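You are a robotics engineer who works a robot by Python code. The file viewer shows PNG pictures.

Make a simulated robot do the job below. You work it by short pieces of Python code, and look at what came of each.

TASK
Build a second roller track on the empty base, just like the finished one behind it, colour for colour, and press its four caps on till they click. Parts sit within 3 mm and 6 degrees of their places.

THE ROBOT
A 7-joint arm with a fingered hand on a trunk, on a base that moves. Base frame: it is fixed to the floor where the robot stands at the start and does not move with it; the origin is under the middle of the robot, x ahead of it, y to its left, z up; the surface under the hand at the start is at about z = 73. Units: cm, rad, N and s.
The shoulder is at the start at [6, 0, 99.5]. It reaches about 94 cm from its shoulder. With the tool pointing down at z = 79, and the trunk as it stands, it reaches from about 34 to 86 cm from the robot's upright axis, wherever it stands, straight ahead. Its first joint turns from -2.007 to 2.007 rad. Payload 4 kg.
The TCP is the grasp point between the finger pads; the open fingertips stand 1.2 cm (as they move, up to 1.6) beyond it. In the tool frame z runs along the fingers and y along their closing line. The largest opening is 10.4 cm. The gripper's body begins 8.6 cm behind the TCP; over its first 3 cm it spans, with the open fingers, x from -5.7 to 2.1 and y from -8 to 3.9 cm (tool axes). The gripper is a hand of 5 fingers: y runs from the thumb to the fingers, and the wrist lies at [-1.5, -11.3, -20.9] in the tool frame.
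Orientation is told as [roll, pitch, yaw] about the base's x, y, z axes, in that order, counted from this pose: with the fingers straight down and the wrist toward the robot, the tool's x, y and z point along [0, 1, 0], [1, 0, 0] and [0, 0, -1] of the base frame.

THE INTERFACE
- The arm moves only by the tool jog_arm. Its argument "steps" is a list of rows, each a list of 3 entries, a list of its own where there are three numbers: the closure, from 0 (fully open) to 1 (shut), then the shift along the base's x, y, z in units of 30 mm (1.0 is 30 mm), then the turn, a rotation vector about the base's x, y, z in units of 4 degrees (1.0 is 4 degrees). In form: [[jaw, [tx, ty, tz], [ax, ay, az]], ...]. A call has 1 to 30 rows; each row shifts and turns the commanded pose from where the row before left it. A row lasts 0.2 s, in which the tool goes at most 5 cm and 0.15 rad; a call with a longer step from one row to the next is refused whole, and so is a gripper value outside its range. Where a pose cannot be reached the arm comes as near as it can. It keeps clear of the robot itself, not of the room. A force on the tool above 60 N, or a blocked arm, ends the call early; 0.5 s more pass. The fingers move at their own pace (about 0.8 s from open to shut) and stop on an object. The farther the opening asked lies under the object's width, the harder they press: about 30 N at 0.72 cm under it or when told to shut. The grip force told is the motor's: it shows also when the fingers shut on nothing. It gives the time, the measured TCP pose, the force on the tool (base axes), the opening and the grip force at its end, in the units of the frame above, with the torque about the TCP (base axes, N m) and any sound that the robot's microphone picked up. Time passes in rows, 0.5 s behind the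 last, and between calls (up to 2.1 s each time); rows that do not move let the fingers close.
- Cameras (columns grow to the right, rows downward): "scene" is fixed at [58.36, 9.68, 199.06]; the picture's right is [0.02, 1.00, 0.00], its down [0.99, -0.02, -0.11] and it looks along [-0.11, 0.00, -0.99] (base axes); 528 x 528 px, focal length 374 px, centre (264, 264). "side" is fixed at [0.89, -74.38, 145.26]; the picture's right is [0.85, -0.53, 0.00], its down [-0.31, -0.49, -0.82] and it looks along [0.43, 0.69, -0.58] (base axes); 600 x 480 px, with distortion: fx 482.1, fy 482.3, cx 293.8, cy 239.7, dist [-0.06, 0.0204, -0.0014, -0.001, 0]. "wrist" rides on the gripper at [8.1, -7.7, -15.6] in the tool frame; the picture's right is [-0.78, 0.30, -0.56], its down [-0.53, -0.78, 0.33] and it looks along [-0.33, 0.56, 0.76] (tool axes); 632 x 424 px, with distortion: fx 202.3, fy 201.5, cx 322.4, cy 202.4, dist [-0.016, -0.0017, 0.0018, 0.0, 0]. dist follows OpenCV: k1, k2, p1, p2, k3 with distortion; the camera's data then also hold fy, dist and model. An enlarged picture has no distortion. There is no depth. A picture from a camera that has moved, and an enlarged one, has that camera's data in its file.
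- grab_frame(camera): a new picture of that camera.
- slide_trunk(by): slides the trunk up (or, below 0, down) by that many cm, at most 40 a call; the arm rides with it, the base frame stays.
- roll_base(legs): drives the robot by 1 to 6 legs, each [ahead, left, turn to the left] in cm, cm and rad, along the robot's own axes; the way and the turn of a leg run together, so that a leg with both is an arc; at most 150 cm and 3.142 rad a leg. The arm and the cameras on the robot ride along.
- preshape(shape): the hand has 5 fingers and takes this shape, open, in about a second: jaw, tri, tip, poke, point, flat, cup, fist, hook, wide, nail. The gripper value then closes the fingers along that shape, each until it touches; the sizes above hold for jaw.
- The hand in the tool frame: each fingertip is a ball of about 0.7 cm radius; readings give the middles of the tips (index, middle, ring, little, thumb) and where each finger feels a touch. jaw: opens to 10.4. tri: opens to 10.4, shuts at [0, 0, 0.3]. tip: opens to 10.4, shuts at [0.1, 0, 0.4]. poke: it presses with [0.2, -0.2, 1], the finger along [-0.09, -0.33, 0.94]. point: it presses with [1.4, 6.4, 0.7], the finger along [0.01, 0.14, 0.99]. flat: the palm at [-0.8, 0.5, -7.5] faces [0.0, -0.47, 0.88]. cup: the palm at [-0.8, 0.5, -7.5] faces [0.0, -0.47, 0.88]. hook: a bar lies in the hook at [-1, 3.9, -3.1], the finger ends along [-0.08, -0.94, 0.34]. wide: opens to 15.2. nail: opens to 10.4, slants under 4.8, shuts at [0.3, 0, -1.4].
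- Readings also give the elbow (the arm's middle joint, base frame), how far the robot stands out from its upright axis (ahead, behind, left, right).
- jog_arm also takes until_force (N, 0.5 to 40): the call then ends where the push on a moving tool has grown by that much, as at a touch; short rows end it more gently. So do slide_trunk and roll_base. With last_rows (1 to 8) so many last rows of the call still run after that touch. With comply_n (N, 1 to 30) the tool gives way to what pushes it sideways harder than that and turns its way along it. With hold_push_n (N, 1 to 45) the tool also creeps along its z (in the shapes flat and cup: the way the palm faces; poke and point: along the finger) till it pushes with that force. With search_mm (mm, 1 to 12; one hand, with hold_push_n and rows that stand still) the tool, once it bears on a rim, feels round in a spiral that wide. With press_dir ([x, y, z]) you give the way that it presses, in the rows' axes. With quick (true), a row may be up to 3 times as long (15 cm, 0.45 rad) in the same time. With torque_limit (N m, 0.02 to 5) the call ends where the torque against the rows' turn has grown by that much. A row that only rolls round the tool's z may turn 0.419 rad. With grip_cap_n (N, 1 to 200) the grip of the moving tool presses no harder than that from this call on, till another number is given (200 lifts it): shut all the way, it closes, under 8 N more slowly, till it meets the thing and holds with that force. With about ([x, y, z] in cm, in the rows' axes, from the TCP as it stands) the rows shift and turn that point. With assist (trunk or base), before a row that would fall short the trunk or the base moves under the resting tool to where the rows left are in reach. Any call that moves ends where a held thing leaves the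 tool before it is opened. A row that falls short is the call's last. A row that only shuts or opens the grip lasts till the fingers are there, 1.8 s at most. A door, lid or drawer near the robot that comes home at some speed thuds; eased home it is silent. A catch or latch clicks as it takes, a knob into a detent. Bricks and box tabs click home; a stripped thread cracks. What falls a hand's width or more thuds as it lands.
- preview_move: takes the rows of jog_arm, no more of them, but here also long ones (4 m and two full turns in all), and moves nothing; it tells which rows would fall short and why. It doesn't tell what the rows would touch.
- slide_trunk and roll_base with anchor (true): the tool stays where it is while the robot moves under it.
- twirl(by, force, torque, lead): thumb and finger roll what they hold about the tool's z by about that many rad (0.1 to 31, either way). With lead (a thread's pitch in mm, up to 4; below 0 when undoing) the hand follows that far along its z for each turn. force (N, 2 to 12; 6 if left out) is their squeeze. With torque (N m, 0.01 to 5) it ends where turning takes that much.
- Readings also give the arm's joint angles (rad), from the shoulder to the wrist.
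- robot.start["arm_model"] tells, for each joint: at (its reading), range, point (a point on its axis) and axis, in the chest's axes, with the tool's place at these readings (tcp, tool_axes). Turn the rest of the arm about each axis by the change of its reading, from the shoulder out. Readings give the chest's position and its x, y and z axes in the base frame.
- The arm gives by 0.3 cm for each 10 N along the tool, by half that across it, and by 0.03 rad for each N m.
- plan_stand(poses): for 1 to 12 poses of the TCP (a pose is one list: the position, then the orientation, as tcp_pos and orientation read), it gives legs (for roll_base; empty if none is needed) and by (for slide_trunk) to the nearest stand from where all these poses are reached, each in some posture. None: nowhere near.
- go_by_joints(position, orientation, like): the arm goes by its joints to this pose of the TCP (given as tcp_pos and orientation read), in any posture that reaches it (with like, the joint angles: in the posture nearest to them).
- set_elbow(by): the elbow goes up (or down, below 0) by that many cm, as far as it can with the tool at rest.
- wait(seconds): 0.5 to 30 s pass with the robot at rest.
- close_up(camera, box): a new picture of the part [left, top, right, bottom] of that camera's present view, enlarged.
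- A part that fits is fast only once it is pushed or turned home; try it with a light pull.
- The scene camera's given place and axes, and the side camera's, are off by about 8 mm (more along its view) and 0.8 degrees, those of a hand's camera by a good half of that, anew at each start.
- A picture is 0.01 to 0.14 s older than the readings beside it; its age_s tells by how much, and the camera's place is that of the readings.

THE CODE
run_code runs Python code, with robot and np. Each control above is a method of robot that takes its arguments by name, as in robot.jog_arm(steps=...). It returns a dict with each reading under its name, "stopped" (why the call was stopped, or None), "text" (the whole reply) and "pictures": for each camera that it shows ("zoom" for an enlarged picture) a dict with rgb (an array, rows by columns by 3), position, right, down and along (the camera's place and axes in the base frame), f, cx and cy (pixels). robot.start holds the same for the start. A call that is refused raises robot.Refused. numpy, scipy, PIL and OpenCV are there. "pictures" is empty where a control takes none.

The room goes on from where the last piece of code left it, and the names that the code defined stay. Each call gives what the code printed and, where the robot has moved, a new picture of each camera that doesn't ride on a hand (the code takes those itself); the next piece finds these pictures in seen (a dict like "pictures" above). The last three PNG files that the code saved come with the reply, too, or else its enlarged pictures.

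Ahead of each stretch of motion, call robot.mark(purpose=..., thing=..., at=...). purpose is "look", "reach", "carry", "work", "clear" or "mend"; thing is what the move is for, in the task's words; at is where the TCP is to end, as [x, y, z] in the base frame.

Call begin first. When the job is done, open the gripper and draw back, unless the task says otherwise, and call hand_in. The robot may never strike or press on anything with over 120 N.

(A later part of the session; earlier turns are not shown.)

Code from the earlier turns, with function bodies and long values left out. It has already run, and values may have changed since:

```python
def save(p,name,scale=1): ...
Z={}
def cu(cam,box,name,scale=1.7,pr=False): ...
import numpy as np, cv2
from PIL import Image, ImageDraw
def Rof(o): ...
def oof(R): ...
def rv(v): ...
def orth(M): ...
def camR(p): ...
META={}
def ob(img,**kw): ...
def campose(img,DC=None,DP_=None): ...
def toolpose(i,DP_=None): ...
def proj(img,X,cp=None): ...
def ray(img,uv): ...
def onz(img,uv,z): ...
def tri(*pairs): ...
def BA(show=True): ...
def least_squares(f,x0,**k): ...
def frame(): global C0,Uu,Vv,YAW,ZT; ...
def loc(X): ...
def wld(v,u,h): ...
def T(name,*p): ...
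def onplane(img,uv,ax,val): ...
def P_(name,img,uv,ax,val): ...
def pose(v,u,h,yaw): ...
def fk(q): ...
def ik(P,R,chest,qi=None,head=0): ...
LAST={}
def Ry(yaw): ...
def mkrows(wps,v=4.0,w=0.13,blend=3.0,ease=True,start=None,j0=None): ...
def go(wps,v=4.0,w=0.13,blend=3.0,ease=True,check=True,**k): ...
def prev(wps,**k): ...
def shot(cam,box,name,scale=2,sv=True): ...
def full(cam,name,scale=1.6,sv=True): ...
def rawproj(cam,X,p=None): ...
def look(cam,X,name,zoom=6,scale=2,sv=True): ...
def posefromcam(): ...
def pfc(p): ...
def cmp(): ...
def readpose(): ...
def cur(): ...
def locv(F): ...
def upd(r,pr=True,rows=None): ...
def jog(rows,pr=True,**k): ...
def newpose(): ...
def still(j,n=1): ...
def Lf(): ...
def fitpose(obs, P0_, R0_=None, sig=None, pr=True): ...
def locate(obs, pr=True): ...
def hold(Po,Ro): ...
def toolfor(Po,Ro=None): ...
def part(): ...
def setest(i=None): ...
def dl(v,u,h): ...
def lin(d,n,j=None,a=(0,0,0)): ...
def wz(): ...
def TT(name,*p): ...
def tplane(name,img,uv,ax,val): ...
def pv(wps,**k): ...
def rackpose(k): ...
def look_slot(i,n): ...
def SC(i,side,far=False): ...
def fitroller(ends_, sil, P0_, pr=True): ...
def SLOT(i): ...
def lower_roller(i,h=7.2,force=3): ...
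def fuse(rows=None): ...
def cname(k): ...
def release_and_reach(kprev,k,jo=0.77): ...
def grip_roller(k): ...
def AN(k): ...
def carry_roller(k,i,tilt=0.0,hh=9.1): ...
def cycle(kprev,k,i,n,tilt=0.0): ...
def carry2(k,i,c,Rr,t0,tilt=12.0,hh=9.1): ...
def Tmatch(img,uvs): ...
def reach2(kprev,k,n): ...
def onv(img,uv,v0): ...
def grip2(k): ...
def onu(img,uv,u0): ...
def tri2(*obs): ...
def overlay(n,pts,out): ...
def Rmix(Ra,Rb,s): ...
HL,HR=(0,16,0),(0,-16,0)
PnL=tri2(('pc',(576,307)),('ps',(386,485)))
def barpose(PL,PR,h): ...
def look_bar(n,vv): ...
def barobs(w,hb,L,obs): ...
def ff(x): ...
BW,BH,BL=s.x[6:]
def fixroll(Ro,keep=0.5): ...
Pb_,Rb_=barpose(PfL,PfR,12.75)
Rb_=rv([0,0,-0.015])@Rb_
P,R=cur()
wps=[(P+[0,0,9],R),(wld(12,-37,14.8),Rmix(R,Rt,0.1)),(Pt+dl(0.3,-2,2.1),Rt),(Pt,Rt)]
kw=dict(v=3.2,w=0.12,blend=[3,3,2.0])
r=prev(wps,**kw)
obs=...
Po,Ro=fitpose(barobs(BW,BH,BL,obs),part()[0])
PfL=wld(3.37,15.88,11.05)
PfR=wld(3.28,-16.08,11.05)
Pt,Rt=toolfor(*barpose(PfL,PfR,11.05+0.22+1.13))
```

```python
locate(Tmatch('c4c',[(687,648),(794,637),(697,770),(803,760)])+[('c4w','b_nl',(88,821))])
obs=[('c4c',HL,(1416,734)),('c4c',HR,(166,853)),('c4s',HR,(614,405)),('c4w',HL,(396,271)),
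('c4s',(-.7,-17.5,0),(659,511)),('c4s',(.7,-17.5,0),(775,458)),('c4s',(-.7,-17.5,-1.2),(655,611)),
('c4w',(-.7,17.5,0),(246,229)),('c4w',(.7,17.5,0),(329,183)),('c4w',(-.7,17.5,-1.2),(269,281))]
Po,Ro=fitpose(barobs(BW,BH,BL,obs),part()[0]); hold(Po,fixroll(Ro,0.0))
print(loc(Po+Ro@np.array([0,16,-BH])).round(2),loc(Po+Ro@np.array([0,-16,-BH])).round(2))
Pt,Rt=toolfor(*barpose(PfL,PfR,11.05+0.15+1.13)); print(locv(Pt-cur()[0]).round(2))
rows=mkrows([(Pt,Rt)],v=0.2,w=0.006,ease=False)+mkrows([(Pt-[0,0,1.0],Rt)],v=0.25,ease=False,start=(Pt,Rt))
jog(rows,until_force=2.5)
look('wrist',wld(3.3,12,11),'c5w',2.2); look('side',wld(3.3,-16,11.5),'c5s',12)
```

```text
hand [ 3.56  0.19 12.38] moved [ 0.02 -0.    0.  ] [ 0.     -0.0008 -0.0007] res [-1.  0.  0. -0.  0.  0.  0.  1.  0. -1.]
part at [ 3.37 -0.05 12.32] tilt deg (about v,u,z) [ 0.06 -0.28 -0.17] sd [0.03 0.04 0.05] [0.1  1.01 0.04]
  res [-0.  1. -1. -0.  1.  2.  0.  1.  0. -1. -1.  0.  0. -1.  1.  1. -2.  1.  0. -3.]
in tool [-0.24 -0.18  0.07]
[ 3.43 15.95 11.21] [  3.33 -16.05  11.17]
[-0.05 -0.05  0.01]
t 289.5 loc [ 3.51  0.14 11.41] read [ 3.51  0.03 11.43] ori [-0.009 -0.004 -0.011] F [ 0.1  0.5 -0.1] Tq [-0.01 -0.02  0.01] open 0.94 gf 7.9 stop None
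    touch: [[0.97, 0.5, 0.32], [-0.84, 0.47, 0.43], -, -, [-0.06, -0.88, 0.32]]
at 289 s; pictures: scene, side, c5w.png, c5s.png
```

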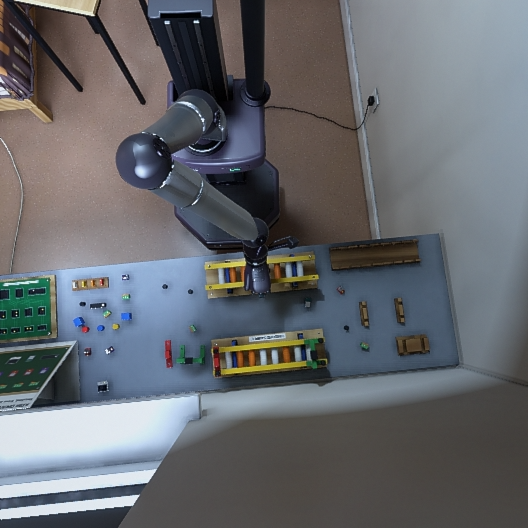

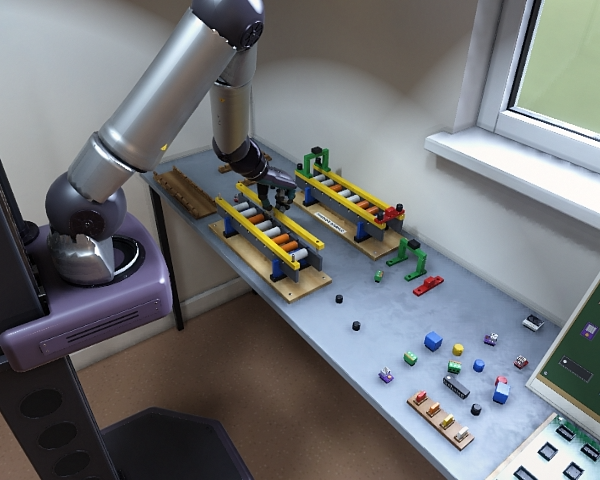

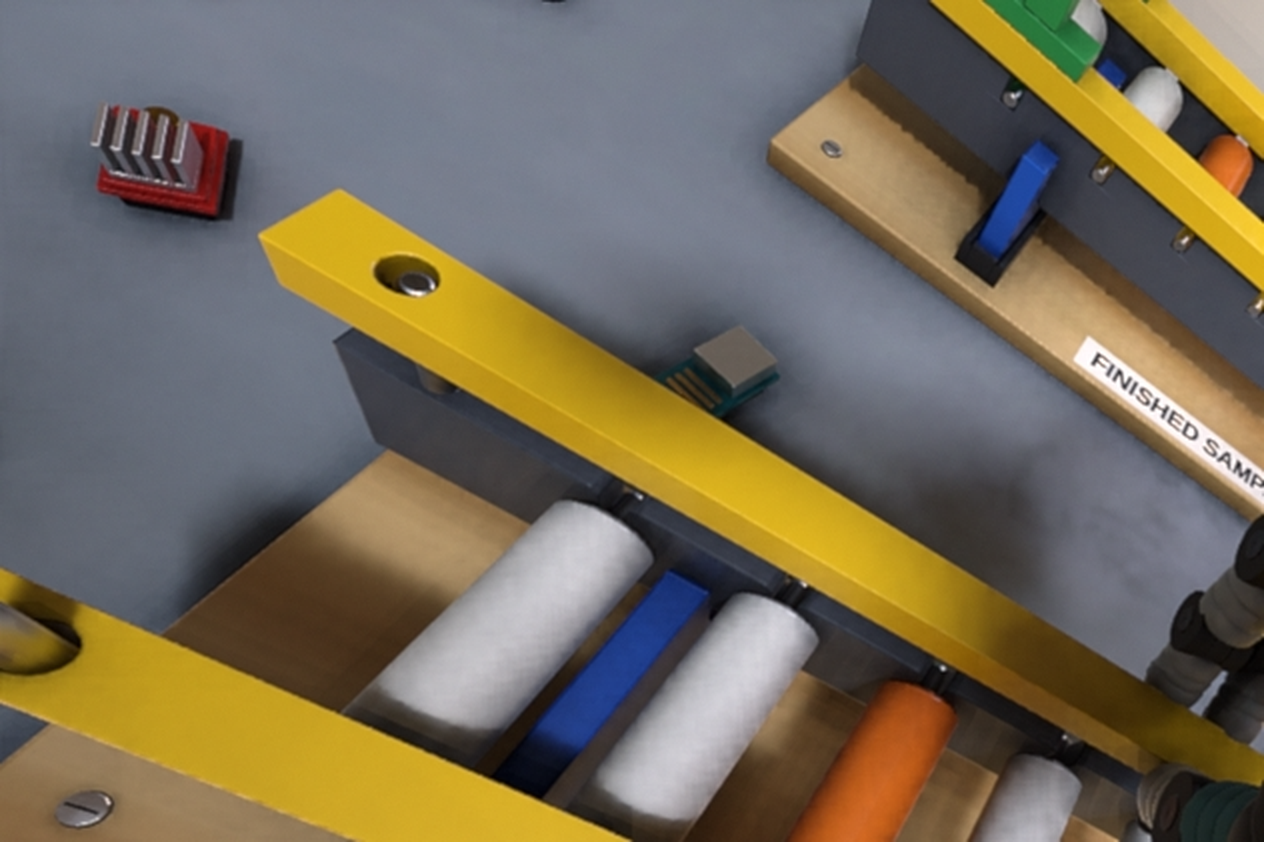

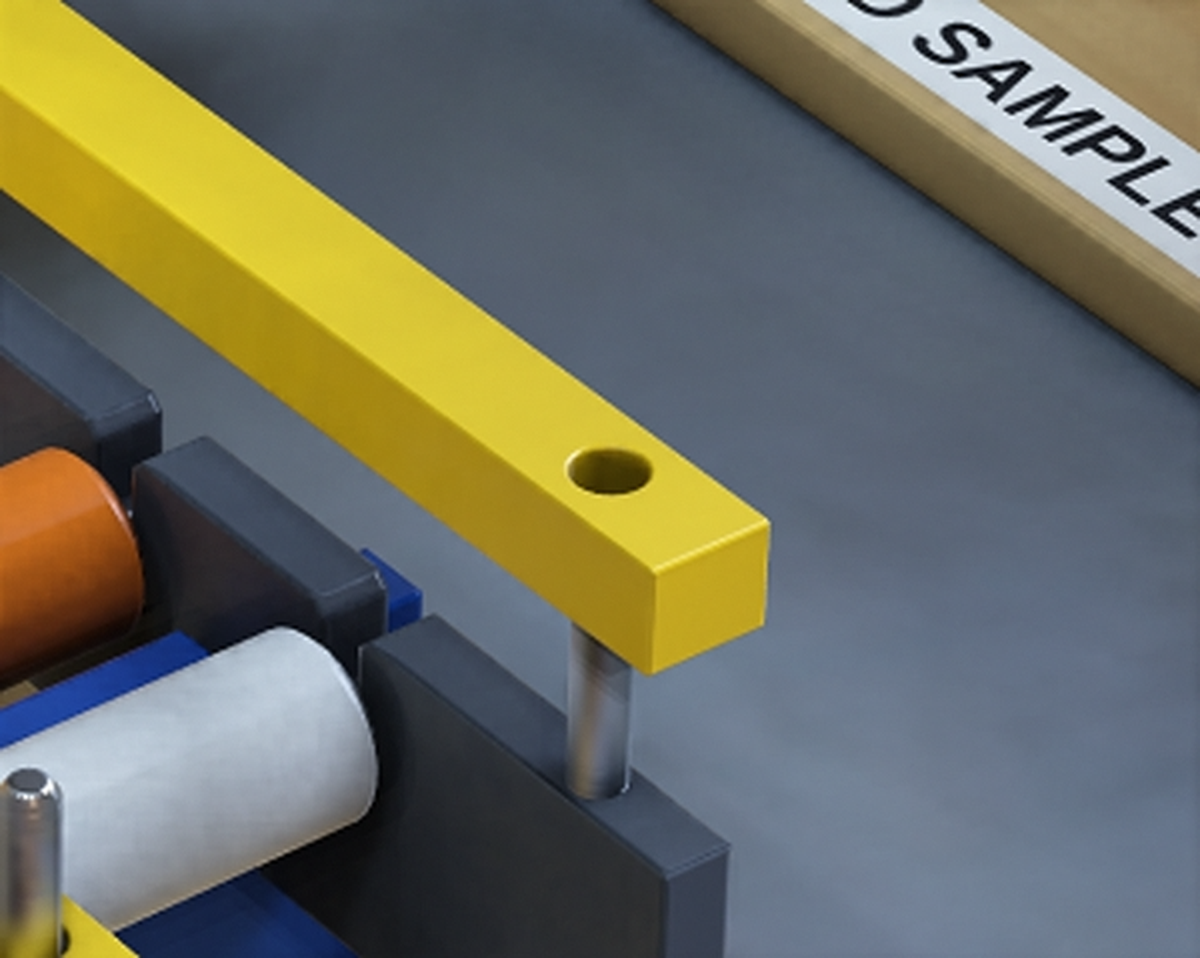

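```python
jog(lin([0,0,-1.6],4,1.0)+lin([0,0,-0.65],3,1.0),until_force=3)
look('side',wld(3.3,0,10),'c6s',4.5); look('scene',wld(24.5,-27,4),'g0c',10); look('side',wld(24,-27,3.5),'g0s',8)
```

```text
t 291.2 loc [3.52 0.17 9.17] read [3.52 0.14 9.33] ori [-0.008 -0.005 -0.011] F [1.1 0.2 1.2] Tq [ 0.02  0.01 -0.01] open 0.97 gf 7.7 stop None
    touch: [[0.85, 0.42, 0.41], [-0.77, 0.5, 0.38], -, -, [0.05, -0.87, 0.25]]
at 291 s; pictures: scene, side, c6s.png, g0c.png, g0s.png
```

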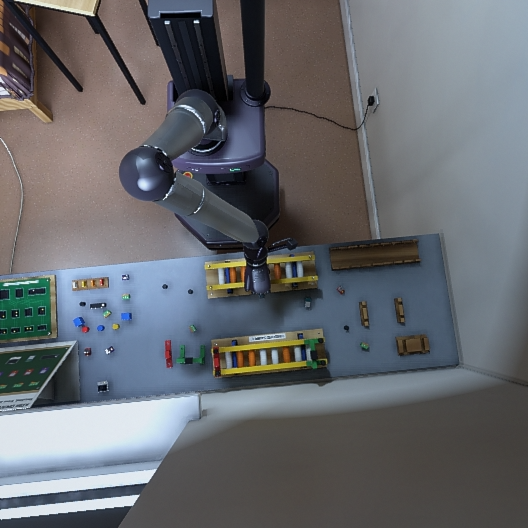

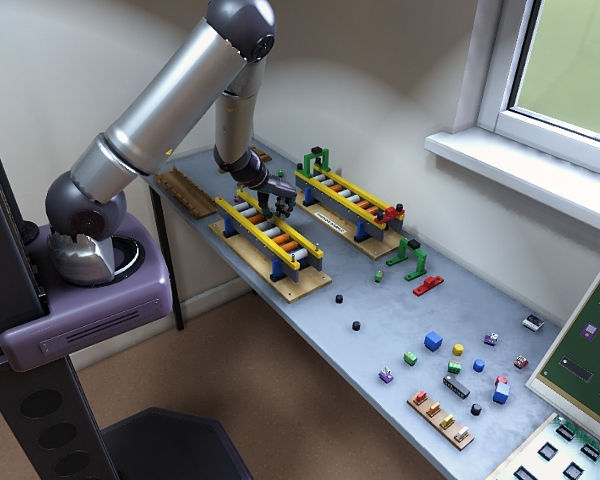

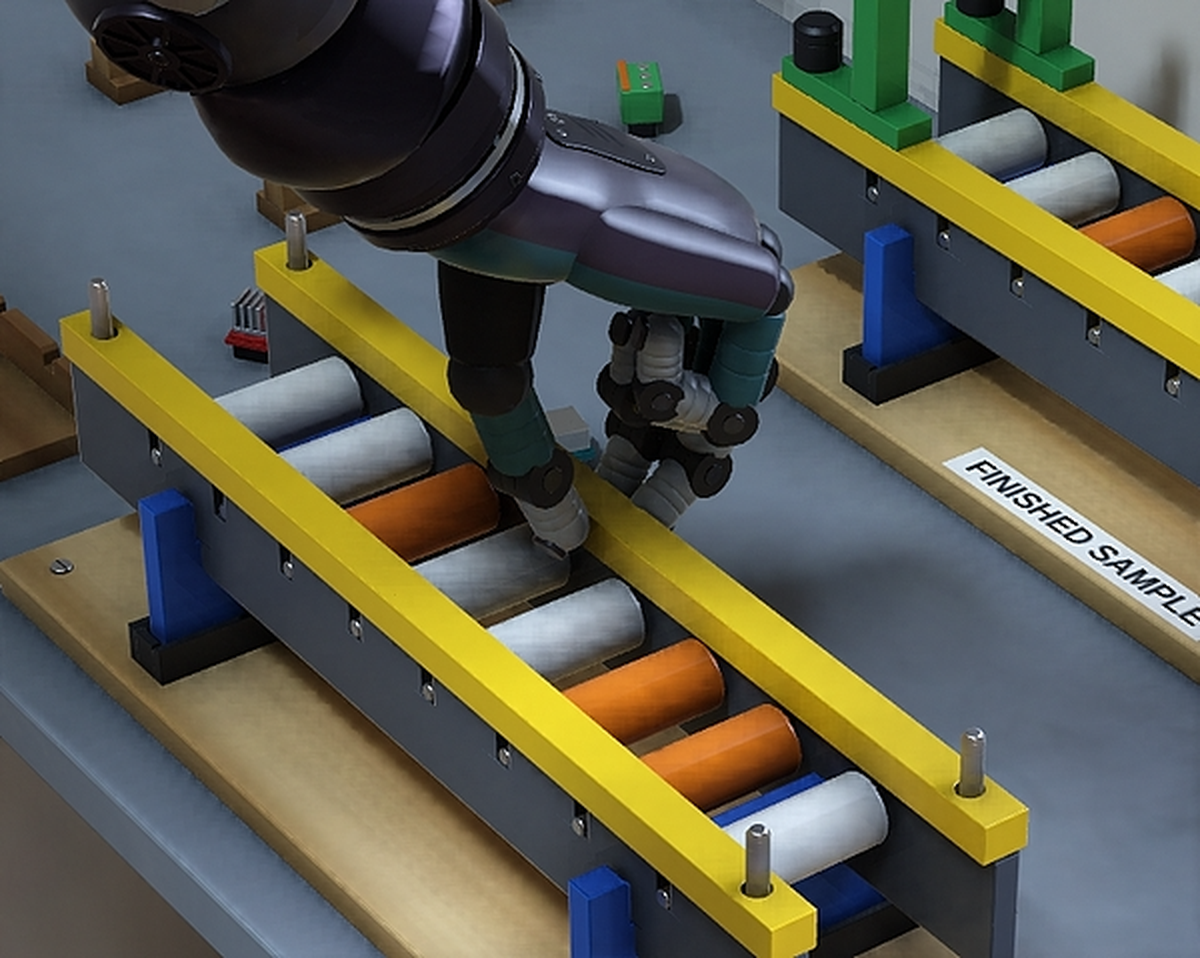

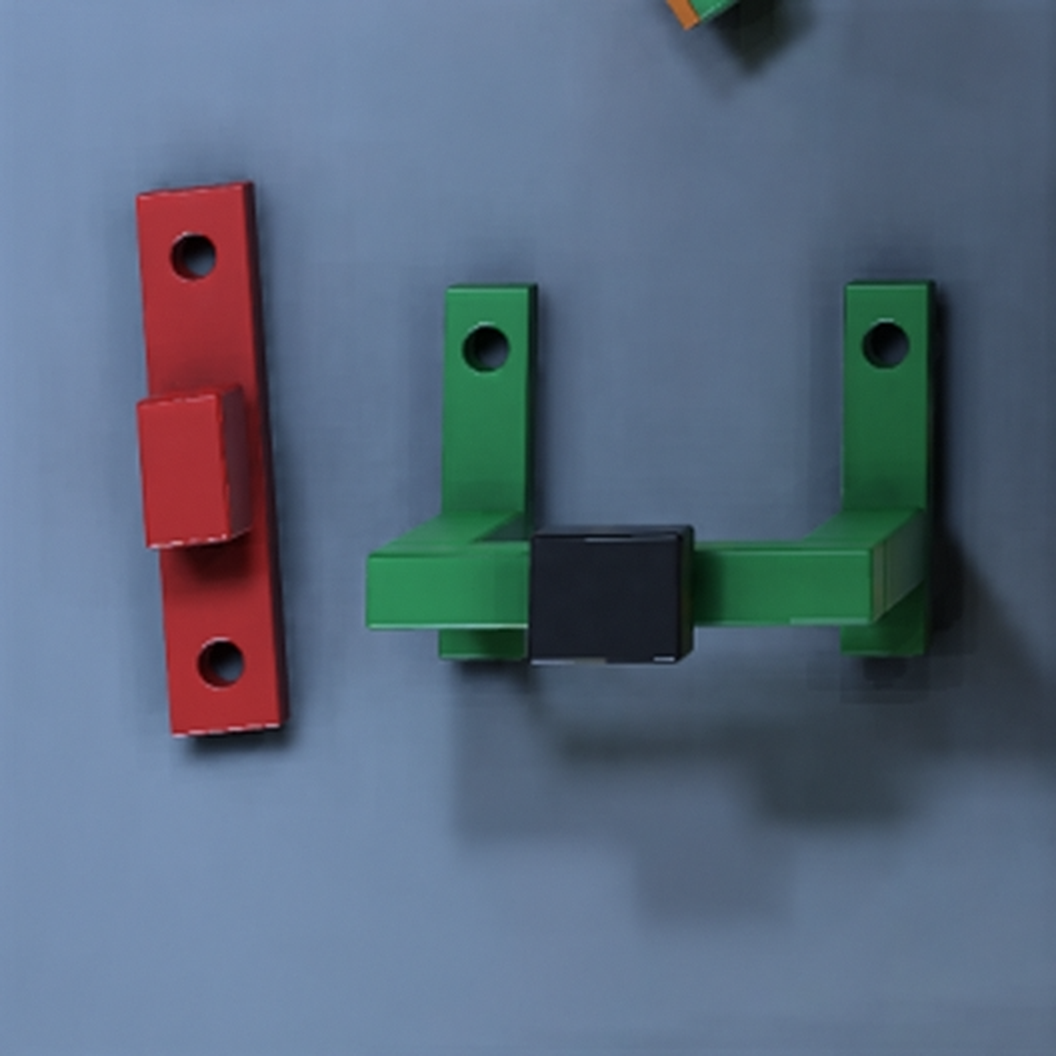

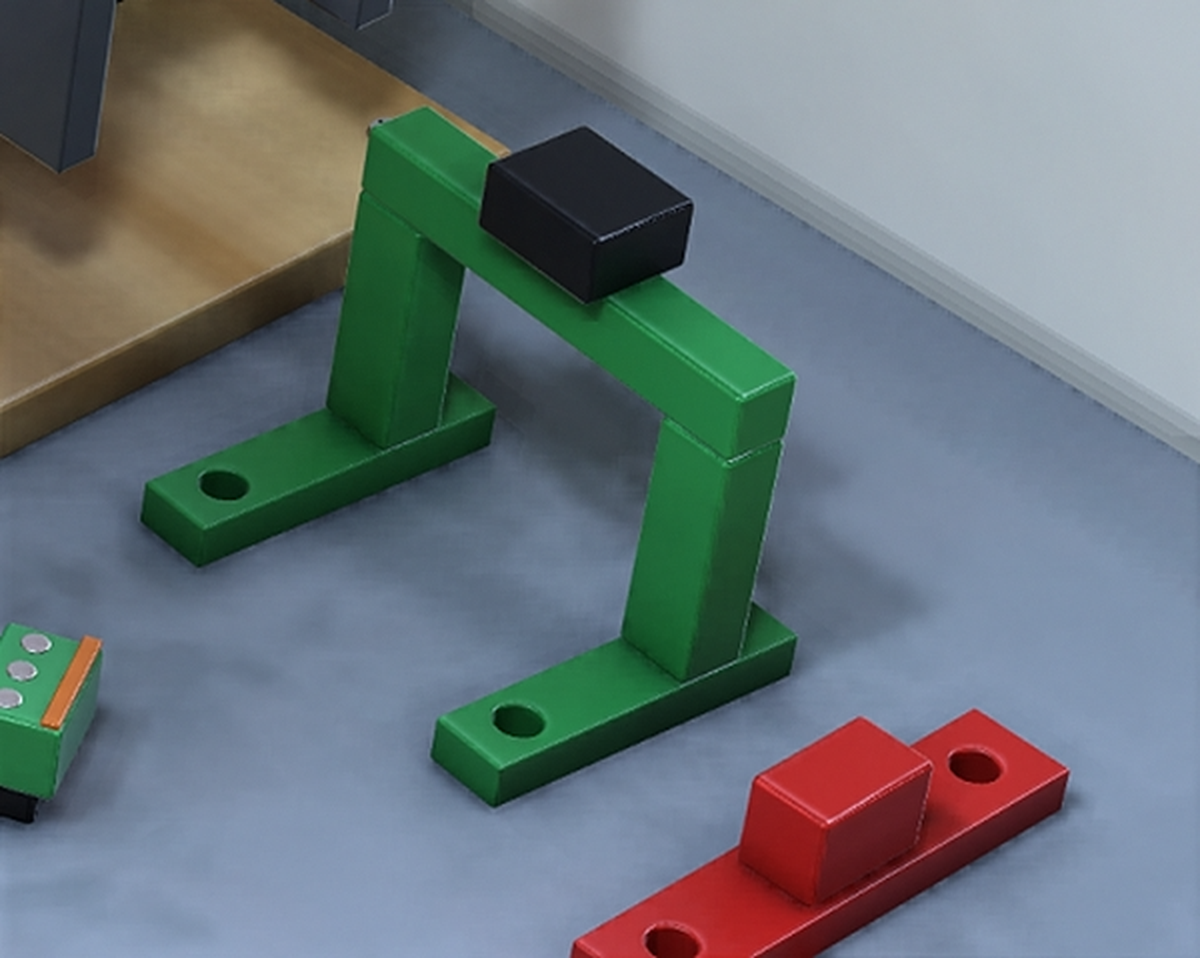

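```python
G={}
for n,a,b in [('h1',(485,347),(518,720)),('h2',(885,343),(224,485)),('b_nr',(531,535),(596,241)),('b_fr',(529,662),(693,202)),('b_nl',(679,533),(488,164)),('b_fl',(677,660),(584,126)),
 ('m_nr',(367,555),(743,401)),('m_fr',(366,628),(796,376)),('m_nl',(870,549),(371,128)),('m_fl',(869,623),(427,106)),
 ('f1_nr',(447,288),(501,768)),('f1_nl',(529,287),(438,720)),('f1_fr',(440,657),(796,637)),('f2_nr',(846,284),(204,528)),('f2_nl',(929,283),(146,483)),('f2_fr',(841,655),(495,407)),
 ('rn',(193,256),(672,943)),('rf',(220,663),(974,767)),('k_nr',(138,404),(825,823)),('k_nl',(221,395),(755,778)),('k_fr',(147,547),(932,762)),('k_fl',(230,541),(861,716)),('p_fr',(173,735),(1069,772)),('p_fl',(281,726),(975,709))]:
    print(n,end=' '); G[n]=tri2(('g0c',a),('g0s',b))
d=G['h2']-G['h1']; ya=np.arctan2(d[1],d[0]); PA0=(G['h1']+G['h2'])/2; PA0[2]=ZT; RA0=rv([0,0,ya-YAW])@Lf()
# model frame: as placed it would be turned so that h1->h2 runs along +v
print(np.degrees(ya-YAW))
for n in G:
    if n[0] in 'hbmf': print(n,(RA0.T@(G[n]-PA0)).round(2))
```

```text
h1 [ 21.73 -28.17   0.76] res [[0.0, -0.0], [0.0, -0.0]]
h2 [ 22.32 -21.6    0.75] res [[-0.0, 0.0], [-0.0, 0.0]]
b_nr [ 24.15 -26.22   7.37] res [[0.0, -0.0], [0.0, -0.0]]
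b_fr [ 26.07 -26.39   7.35] res [[1.0, -1.0], [1.0, -0.0]]
b_nl [ 24.35 -23.93   7.34] res [[0.0, -0.0], [0.0, -0.0]]
b_fl [ 26.27 -24.1    7.32] res [[1.0, -1.0], [1.0, -0.0]]
m_nr [ 24.34 -29.09   6.1 ] res [[-0.0, 0.0], [-0.0, 0.0]]
m_fr [ 25.44 -29.16   6.11] res [[1.0, -1.0], [1.0, -0.0]]
m_nl [ 25.01 -21.18   6.14] res [[0.0, -0.0], [1.0, -0.0]]
m_fl [ 26.14 -21.28   6.14] res [[1.0, -1.0], [1.0, -0.0]]
f1_nr [ 20.73 -28.74   0.73] res [[-0.0, 1.0], [-1.0, 0.0]]
f1_nl [ 20.85 -27.4    0.68] res [[-0.0, 0.0], [-1.0, 0.0]]
f1_fr [ 26.65 -29.26   0.7 ] res [[1.0, -1.0], [1.0, -0.0]]
f2_nr [ 21.3  -22.17   0.75] res [[-0.0, 0.0], [-0.0, 0.0]]
f2_nl [ 21.43 -20.81   0.71] res [[-0.0, 1.0], [-1.0, 0.0]]
f2_fr [ 27.25 -22.69   0.71] res [[1.0, -1.0], [1.0, -0.0]]
rn [ 19.79 -32.87   0.75] res [[0.0, -0.0], [0.0, -0.0]]
rf [ 26.38 -32.85   0.73] res [[1.0, -1.0], [1.0, -0.0]]
k_nr [ 21.95 -33.5    2.34] res [[1.0, -1.0], [1.0, -0.0]]
k_nl [ 21.97 -32.18   2.27] res [[-0.0, 0.0], [-1.0, 0.0]]
k_fr [ 24.24 -33.5    2.33] res [[1.0, -1.0], [1.0, -0.0]]
k_fl [ 24.29 -32.17   2.28] res [[0.0, -1.0], [1.0, -0.0]]
p_fr [ 27.47 -33.72   0.68] res [[0.0, -0.0], [0.0, -0.0]]
p_fl [ 27.5  -31.95   0.67] res [[0.0, -0.0], [0.0, -0.0]]
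84.8867150916841
h1 [-3.3  -0.    0.76]
h2 [ 3.3  -0.    0.75]
b_nr [-1.15 -2.23  7.37]
b_fr [-1.14 -4.16  7.35]
b_nl [ 1.15 -2.23  7.34]
b_fl [ 1.16 -4.15  7.32]
m_nr [-3.99 -2.68  6.1 ]
m_fr [-3.96 -3.78  6.11]
m_nl [ 3.95 -2.64  6.14]
m_fl [ 3.95 -3.78  6.14]
f1_nr [-3.96  0.95  0.73]
f1_nl [-2.61  0.95  0.68]
f1_fr [-3.95 -4.99  0.7 ]
f2_nr [2.64 0.96 0.75]
f2_nl [4.   0.96 0.71]
f2_fr [ 2.65 -5.    0.71]
at 291 s; pictures: none, as the robot has not moved
```

```python
gG=PA0+RA0@np.array([0,-3.2+0.08,7.12]); RG=Ry(ya-np.pi/2); print(loc(gG).round(2))
P,R=cur()
robot.mark(purpose='clear',thing='yellow bar',at=(P+[0,0,3]).tolist())
jog(still(0.77,1)+lin([0,0,0.8],1,0.77)+lin([0,0,2.0],1,0.77),pr=False)
robot.mark(purpose='reach',thing='green arch',at=gG.tolist())
P,R=cur(); l=loc(P)
wps=[(wld(l[0]+0.5,l[1]-0.5,15.3),R,0.74),(gG+[0,0,8],RG,0.70),(gG+[0,0,2.3],RG,0.70)]
kw=dict(v=3.8,w=0.14,blend=[2.5,3.5])
assert pv(wps,**kw); go(wps,**kw); print(LAST['joint angles'])
look('wrist',gG-[0,0,3],'g1w',2.6); look('side',gG,'g1s',8); look('scene',wld(0,0,10),'g1c',4,3)
```

```text
[ 25.13 -25.16   7.12]
14 every row is in reach
t 296.3 loc [ 25.13 -25.05   9.24] read [ 25.09 -25.1    9.3 ] ori [-0.     0.002 -0.083] F [-0.7  0.3 -0.3] Tq [-0.04  0.02  0.01] open 2.95 gf 0.1 stop None
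[0.593, 1.143, 0.747, 1.312, 1.845, -0.421, -2.452]
at 296 s; pictures: scene, side, g1w.png, g1s.png, g1c.png
```

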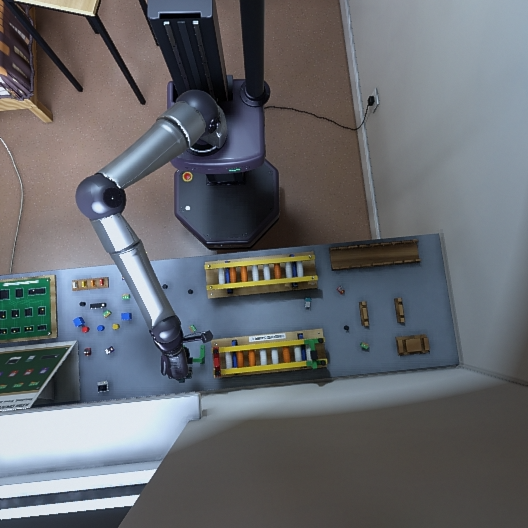

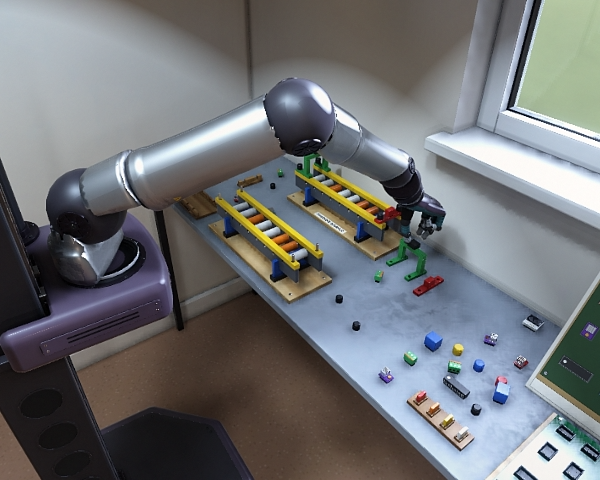

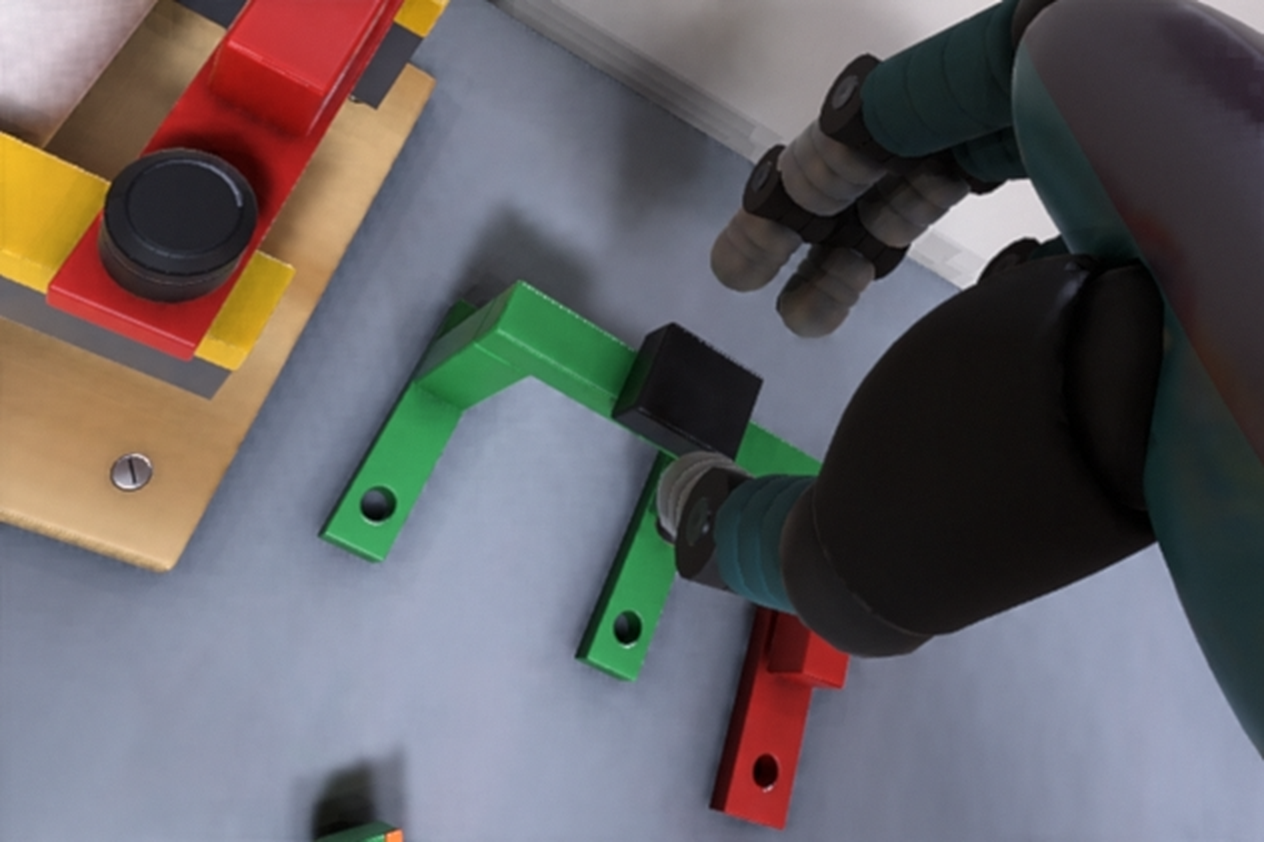

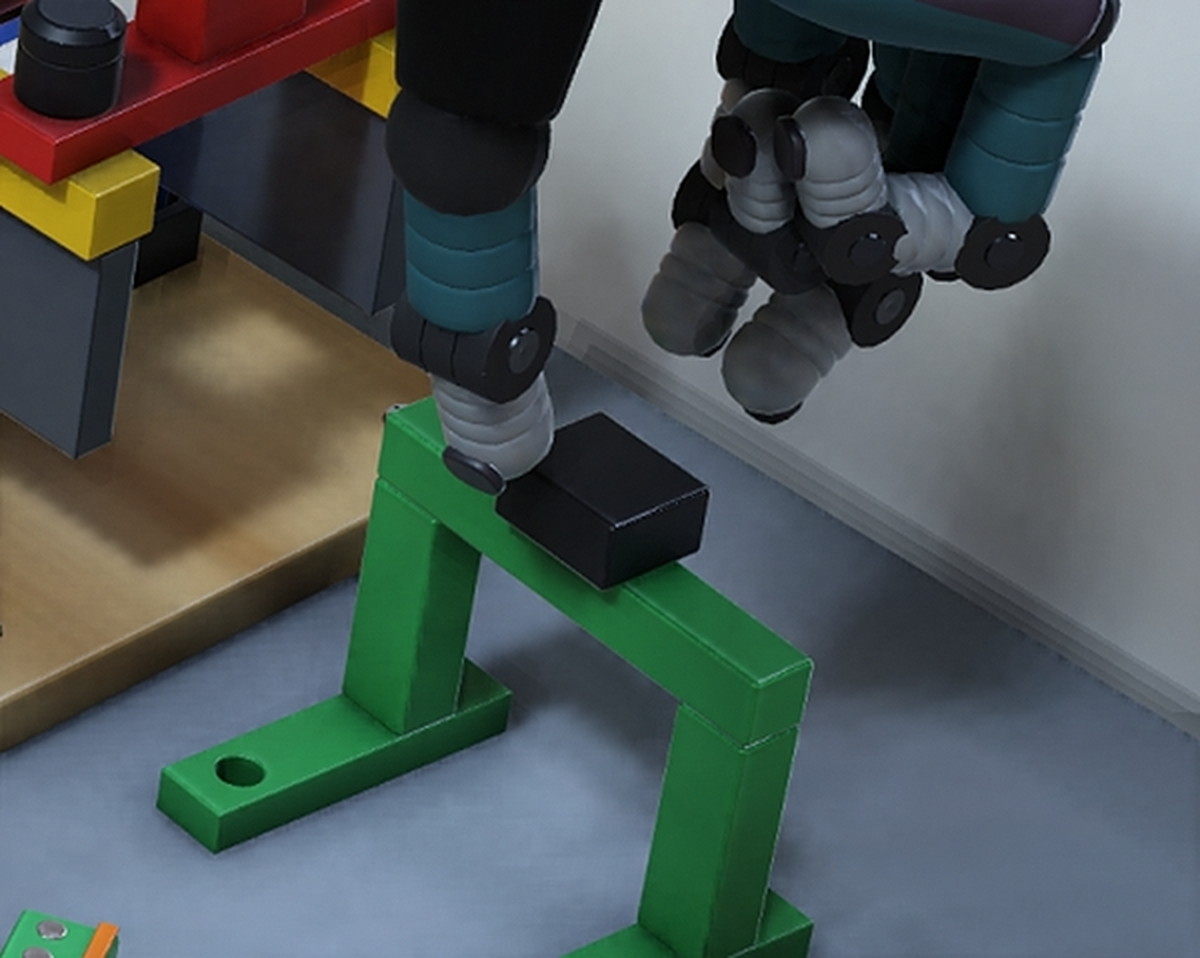

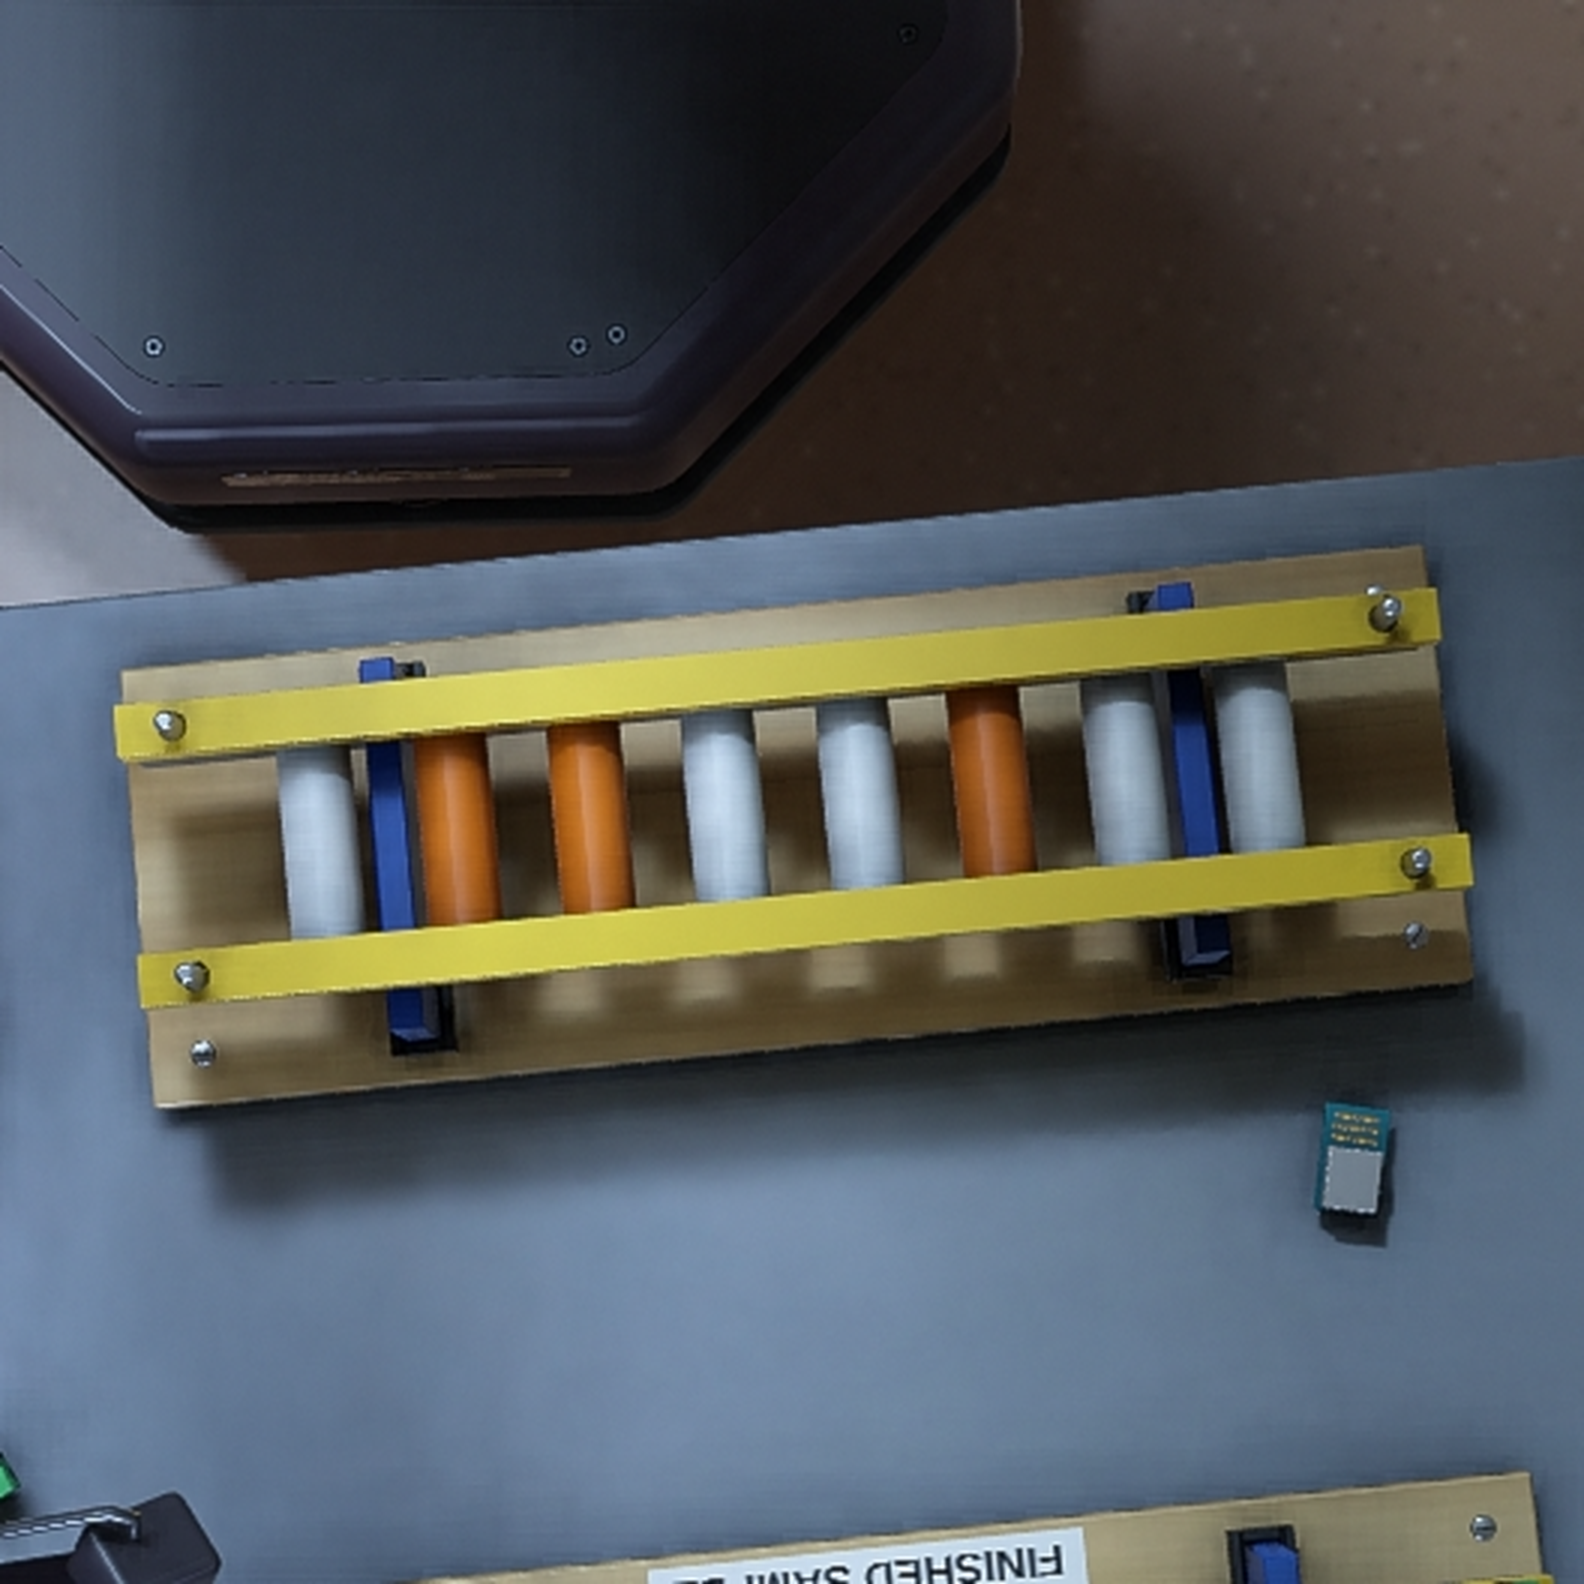

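```python
locate([('g1w',G['h2'],(378,504)),('g1w',G['h1'],(627,627)),('g1w',G['rn'],(765,772)),('g1w',G['m_fl'],(521,281)),('g1w',G['b_fl'],(673,322)),('g1w',G['b_fr'],(763,379))])
for n,uv in [('nL',(1386,609)),('fL',(1418,859)),('nR',(167,722)),('fR',(187,974))]: print(n,loc(onz('g1c',uv,ZT+11.05)).round(2))
go([(gG+[0,0,1.5],RG),(gG,RG)],v=0.5,blend=0.3,ease=False,until_force=3)
assert LAST['stopped'] is None
jog(still(1.0,1),grip_cap_n=8); print(LAST['fingertips'])
look('wrist',gG-[0,0,3],'g2w',2.6); look('side',gG-[0,0,3],'g2s',7)
hold(PA0,RA0)
def crosspose(Pn,Pf,h):
    c=(Pn+Pf)/2; d=Pf-Pn; return np.array([c[0],c[1],ZT+h]),rv([0,0,np.arctan2(d[1],d[0])-YAW])@Lf()
Pt,Rt=toolfor(*crosspose(PnL,PfL,11.7)); P,R=cur()
wps=[(P+[0,0,4],R),(wld(18,-24,20.4),Rmix(R,Rt,0.08)),(Pt+dl(0,-1.0,1.9),Rt),(Pt,Rt)]
kw=dict(v=3.3,w=0.13,blend=[2,4,1.6])
r=prev(wps,**kw)
```

```text
hand [ 25.15 -25.1    9.27] moved [ 0.02 -0.06  0.03] [-0.0002  0.      0.0002] res [ 0.  1.  0.  1. -0. -1.  0. -1. -0.  0.  1. -0.]
nL [-3.14 15.78 11.05]
fL [ 3.42 15.87 11.05]
nR [ -3.25 -15.96  11.05]
fR [  3.3  -15.97  11.05]
t 297.8 loc [ 25.14 -25.2    7.15] read [ 25.17 -25.37   7.27] ori [-0.001  0.002 -0.09 ] F [-0.3 -0.1  0.3] Tq [-0.01  0.01 -0.03] open 2.95 gf 0.1 stop None
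t 299.1 loc [ 25.14 -25.22   7.16] read [ 25.17 -25.35   7.23] ori [-0.001  0.002 -0.09 ] F [-0.4  0.2  0.7] Tq [ 0.01 -0.01  0.  ] open 1.51 gf 8.2 stop None
    mean force: [0.09, 0.02, -0.01] | touch: [[0.76, 0.91, 0.47], [-0.87, 0.91, 0.43], -, -, [-0.07, -1.08, 0.36]]
[[0.83, 1.41, 0.48], [-0.87, 1.51, 0.47], [-2.49, -0.68, -5.81], [-3.65, -0.81, -6.39], [-0.02, -1.66, 0.29]]
in tool [ 0.06 -3.11  7.17]
20 rows
every row is in reach
fingertips at the last pose, as now bent (base frame): [[46.2, 21.4, 91.5], [44.5, 21.2, 91.5], [42.7, 23.3, 97.7], [41.6, 23.3, 98.3], [45.2, 24.4, 91.6]]
at 299 s; pictures: scene, side, g2w.png, g2s.png
```

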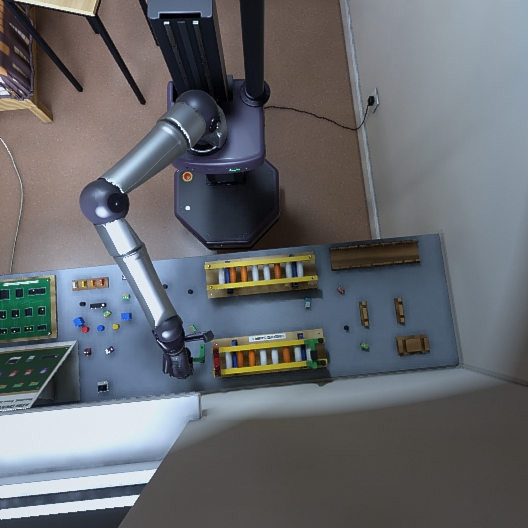

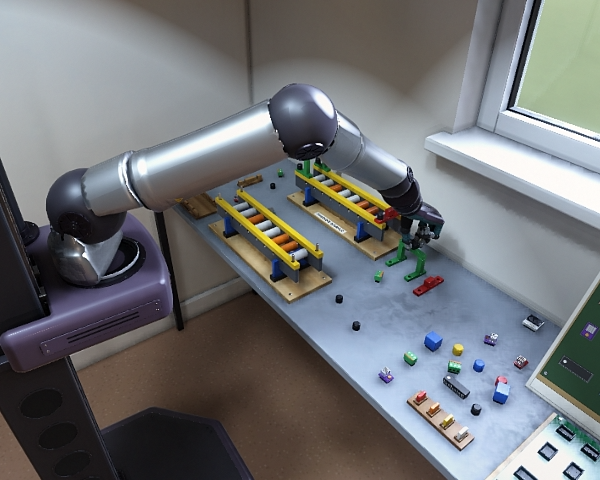

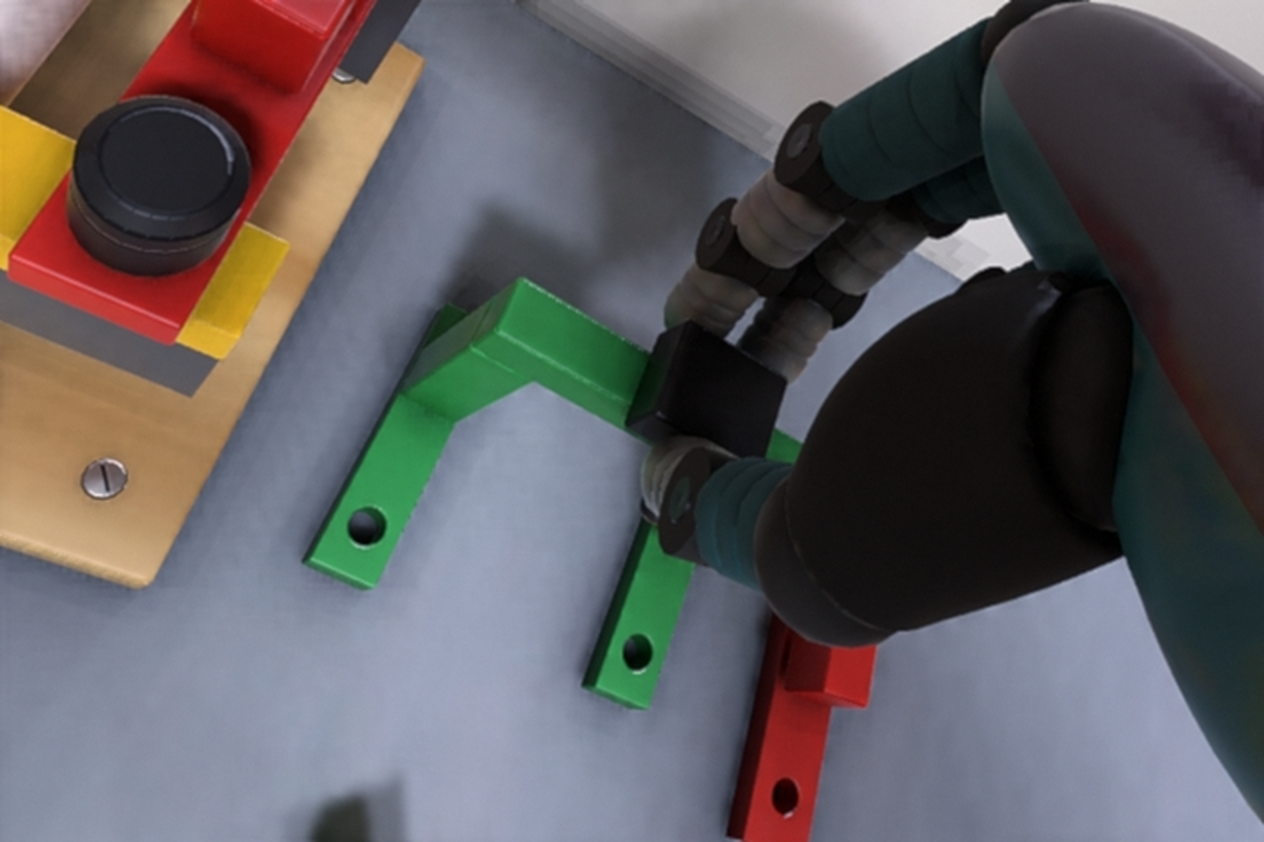

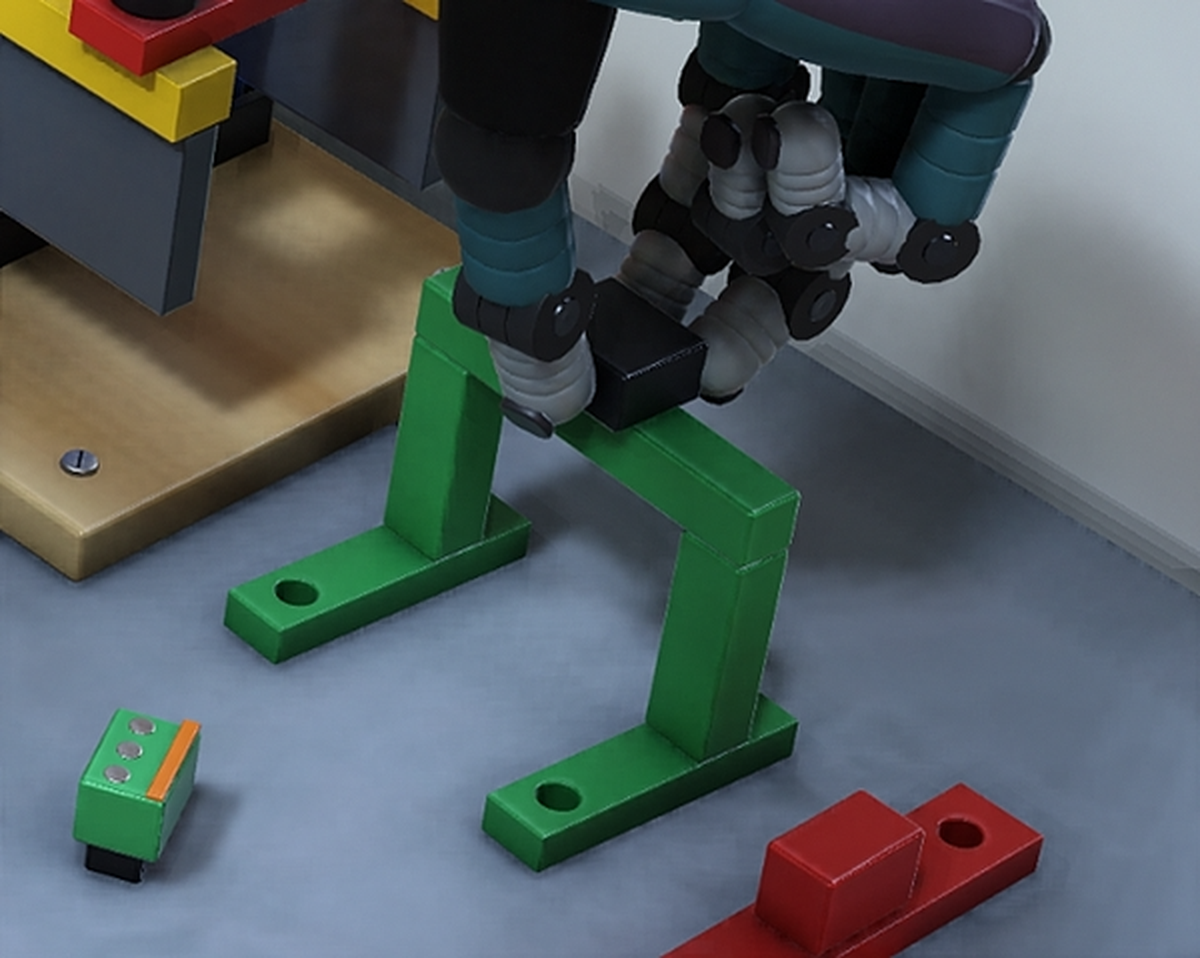

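```python
look('scene',wld(0,15.5,10),'pc2',12,sv=False); look('side',wld(0,16,10.5),'ps2',12,sv=False)
def sbs(names,out):
    ims=[Image.fromarray(Z[n]['rgb']) for n in names]; ims=[im.resize((int(im.width*META[n]['scale']),int(im.height*META[n]['scale'])),Image.LANCZOS) for im,n in zip(ims,names)]
    W=sum(i.width for i in ims); Hh=max(i.height for i in ims); o=Image.new('RGB',(W,Hh)); x=0
    for i in ims: o.paste(i,(x,0)); print('offset',x); x+=i.width
    o.save(out)
robot.mark(purpose='carry',thing='green arch',at=(Pt-[0,0,2.3]).tolist())
go(wps,**kw); print(LAST['joint angles'])
sbs(['pc2','ps2'],'pins.png')
look('wrist',wld(0,15.5,11.5),'g3w',3.2); look('side',wld(0,14.5,13),'g3s',8)
```

```text
t 303.6 loc [-0.13 12.73 18.93] read [-0.15 12.7  19.03] ori [-0.001  0.001 -1.58 ] F [ 0.3 -0.3 -0.9] Tq [ 0.03 -0.04 -0.04] open 1.55 gf 8.0 stop None
    touch: [[0.97, 0.92, 0.36], [-0.86, 0.89, 0.36], -, -, [-0.02, -1.14, 0.36]]
[-0.431, 0.874, 0.646, 1.4, 2.316, -1.644, -0.389]
offset 0
offset 1056
at 304 s; pictures: scene, side, g3w.png, g3s.png
```

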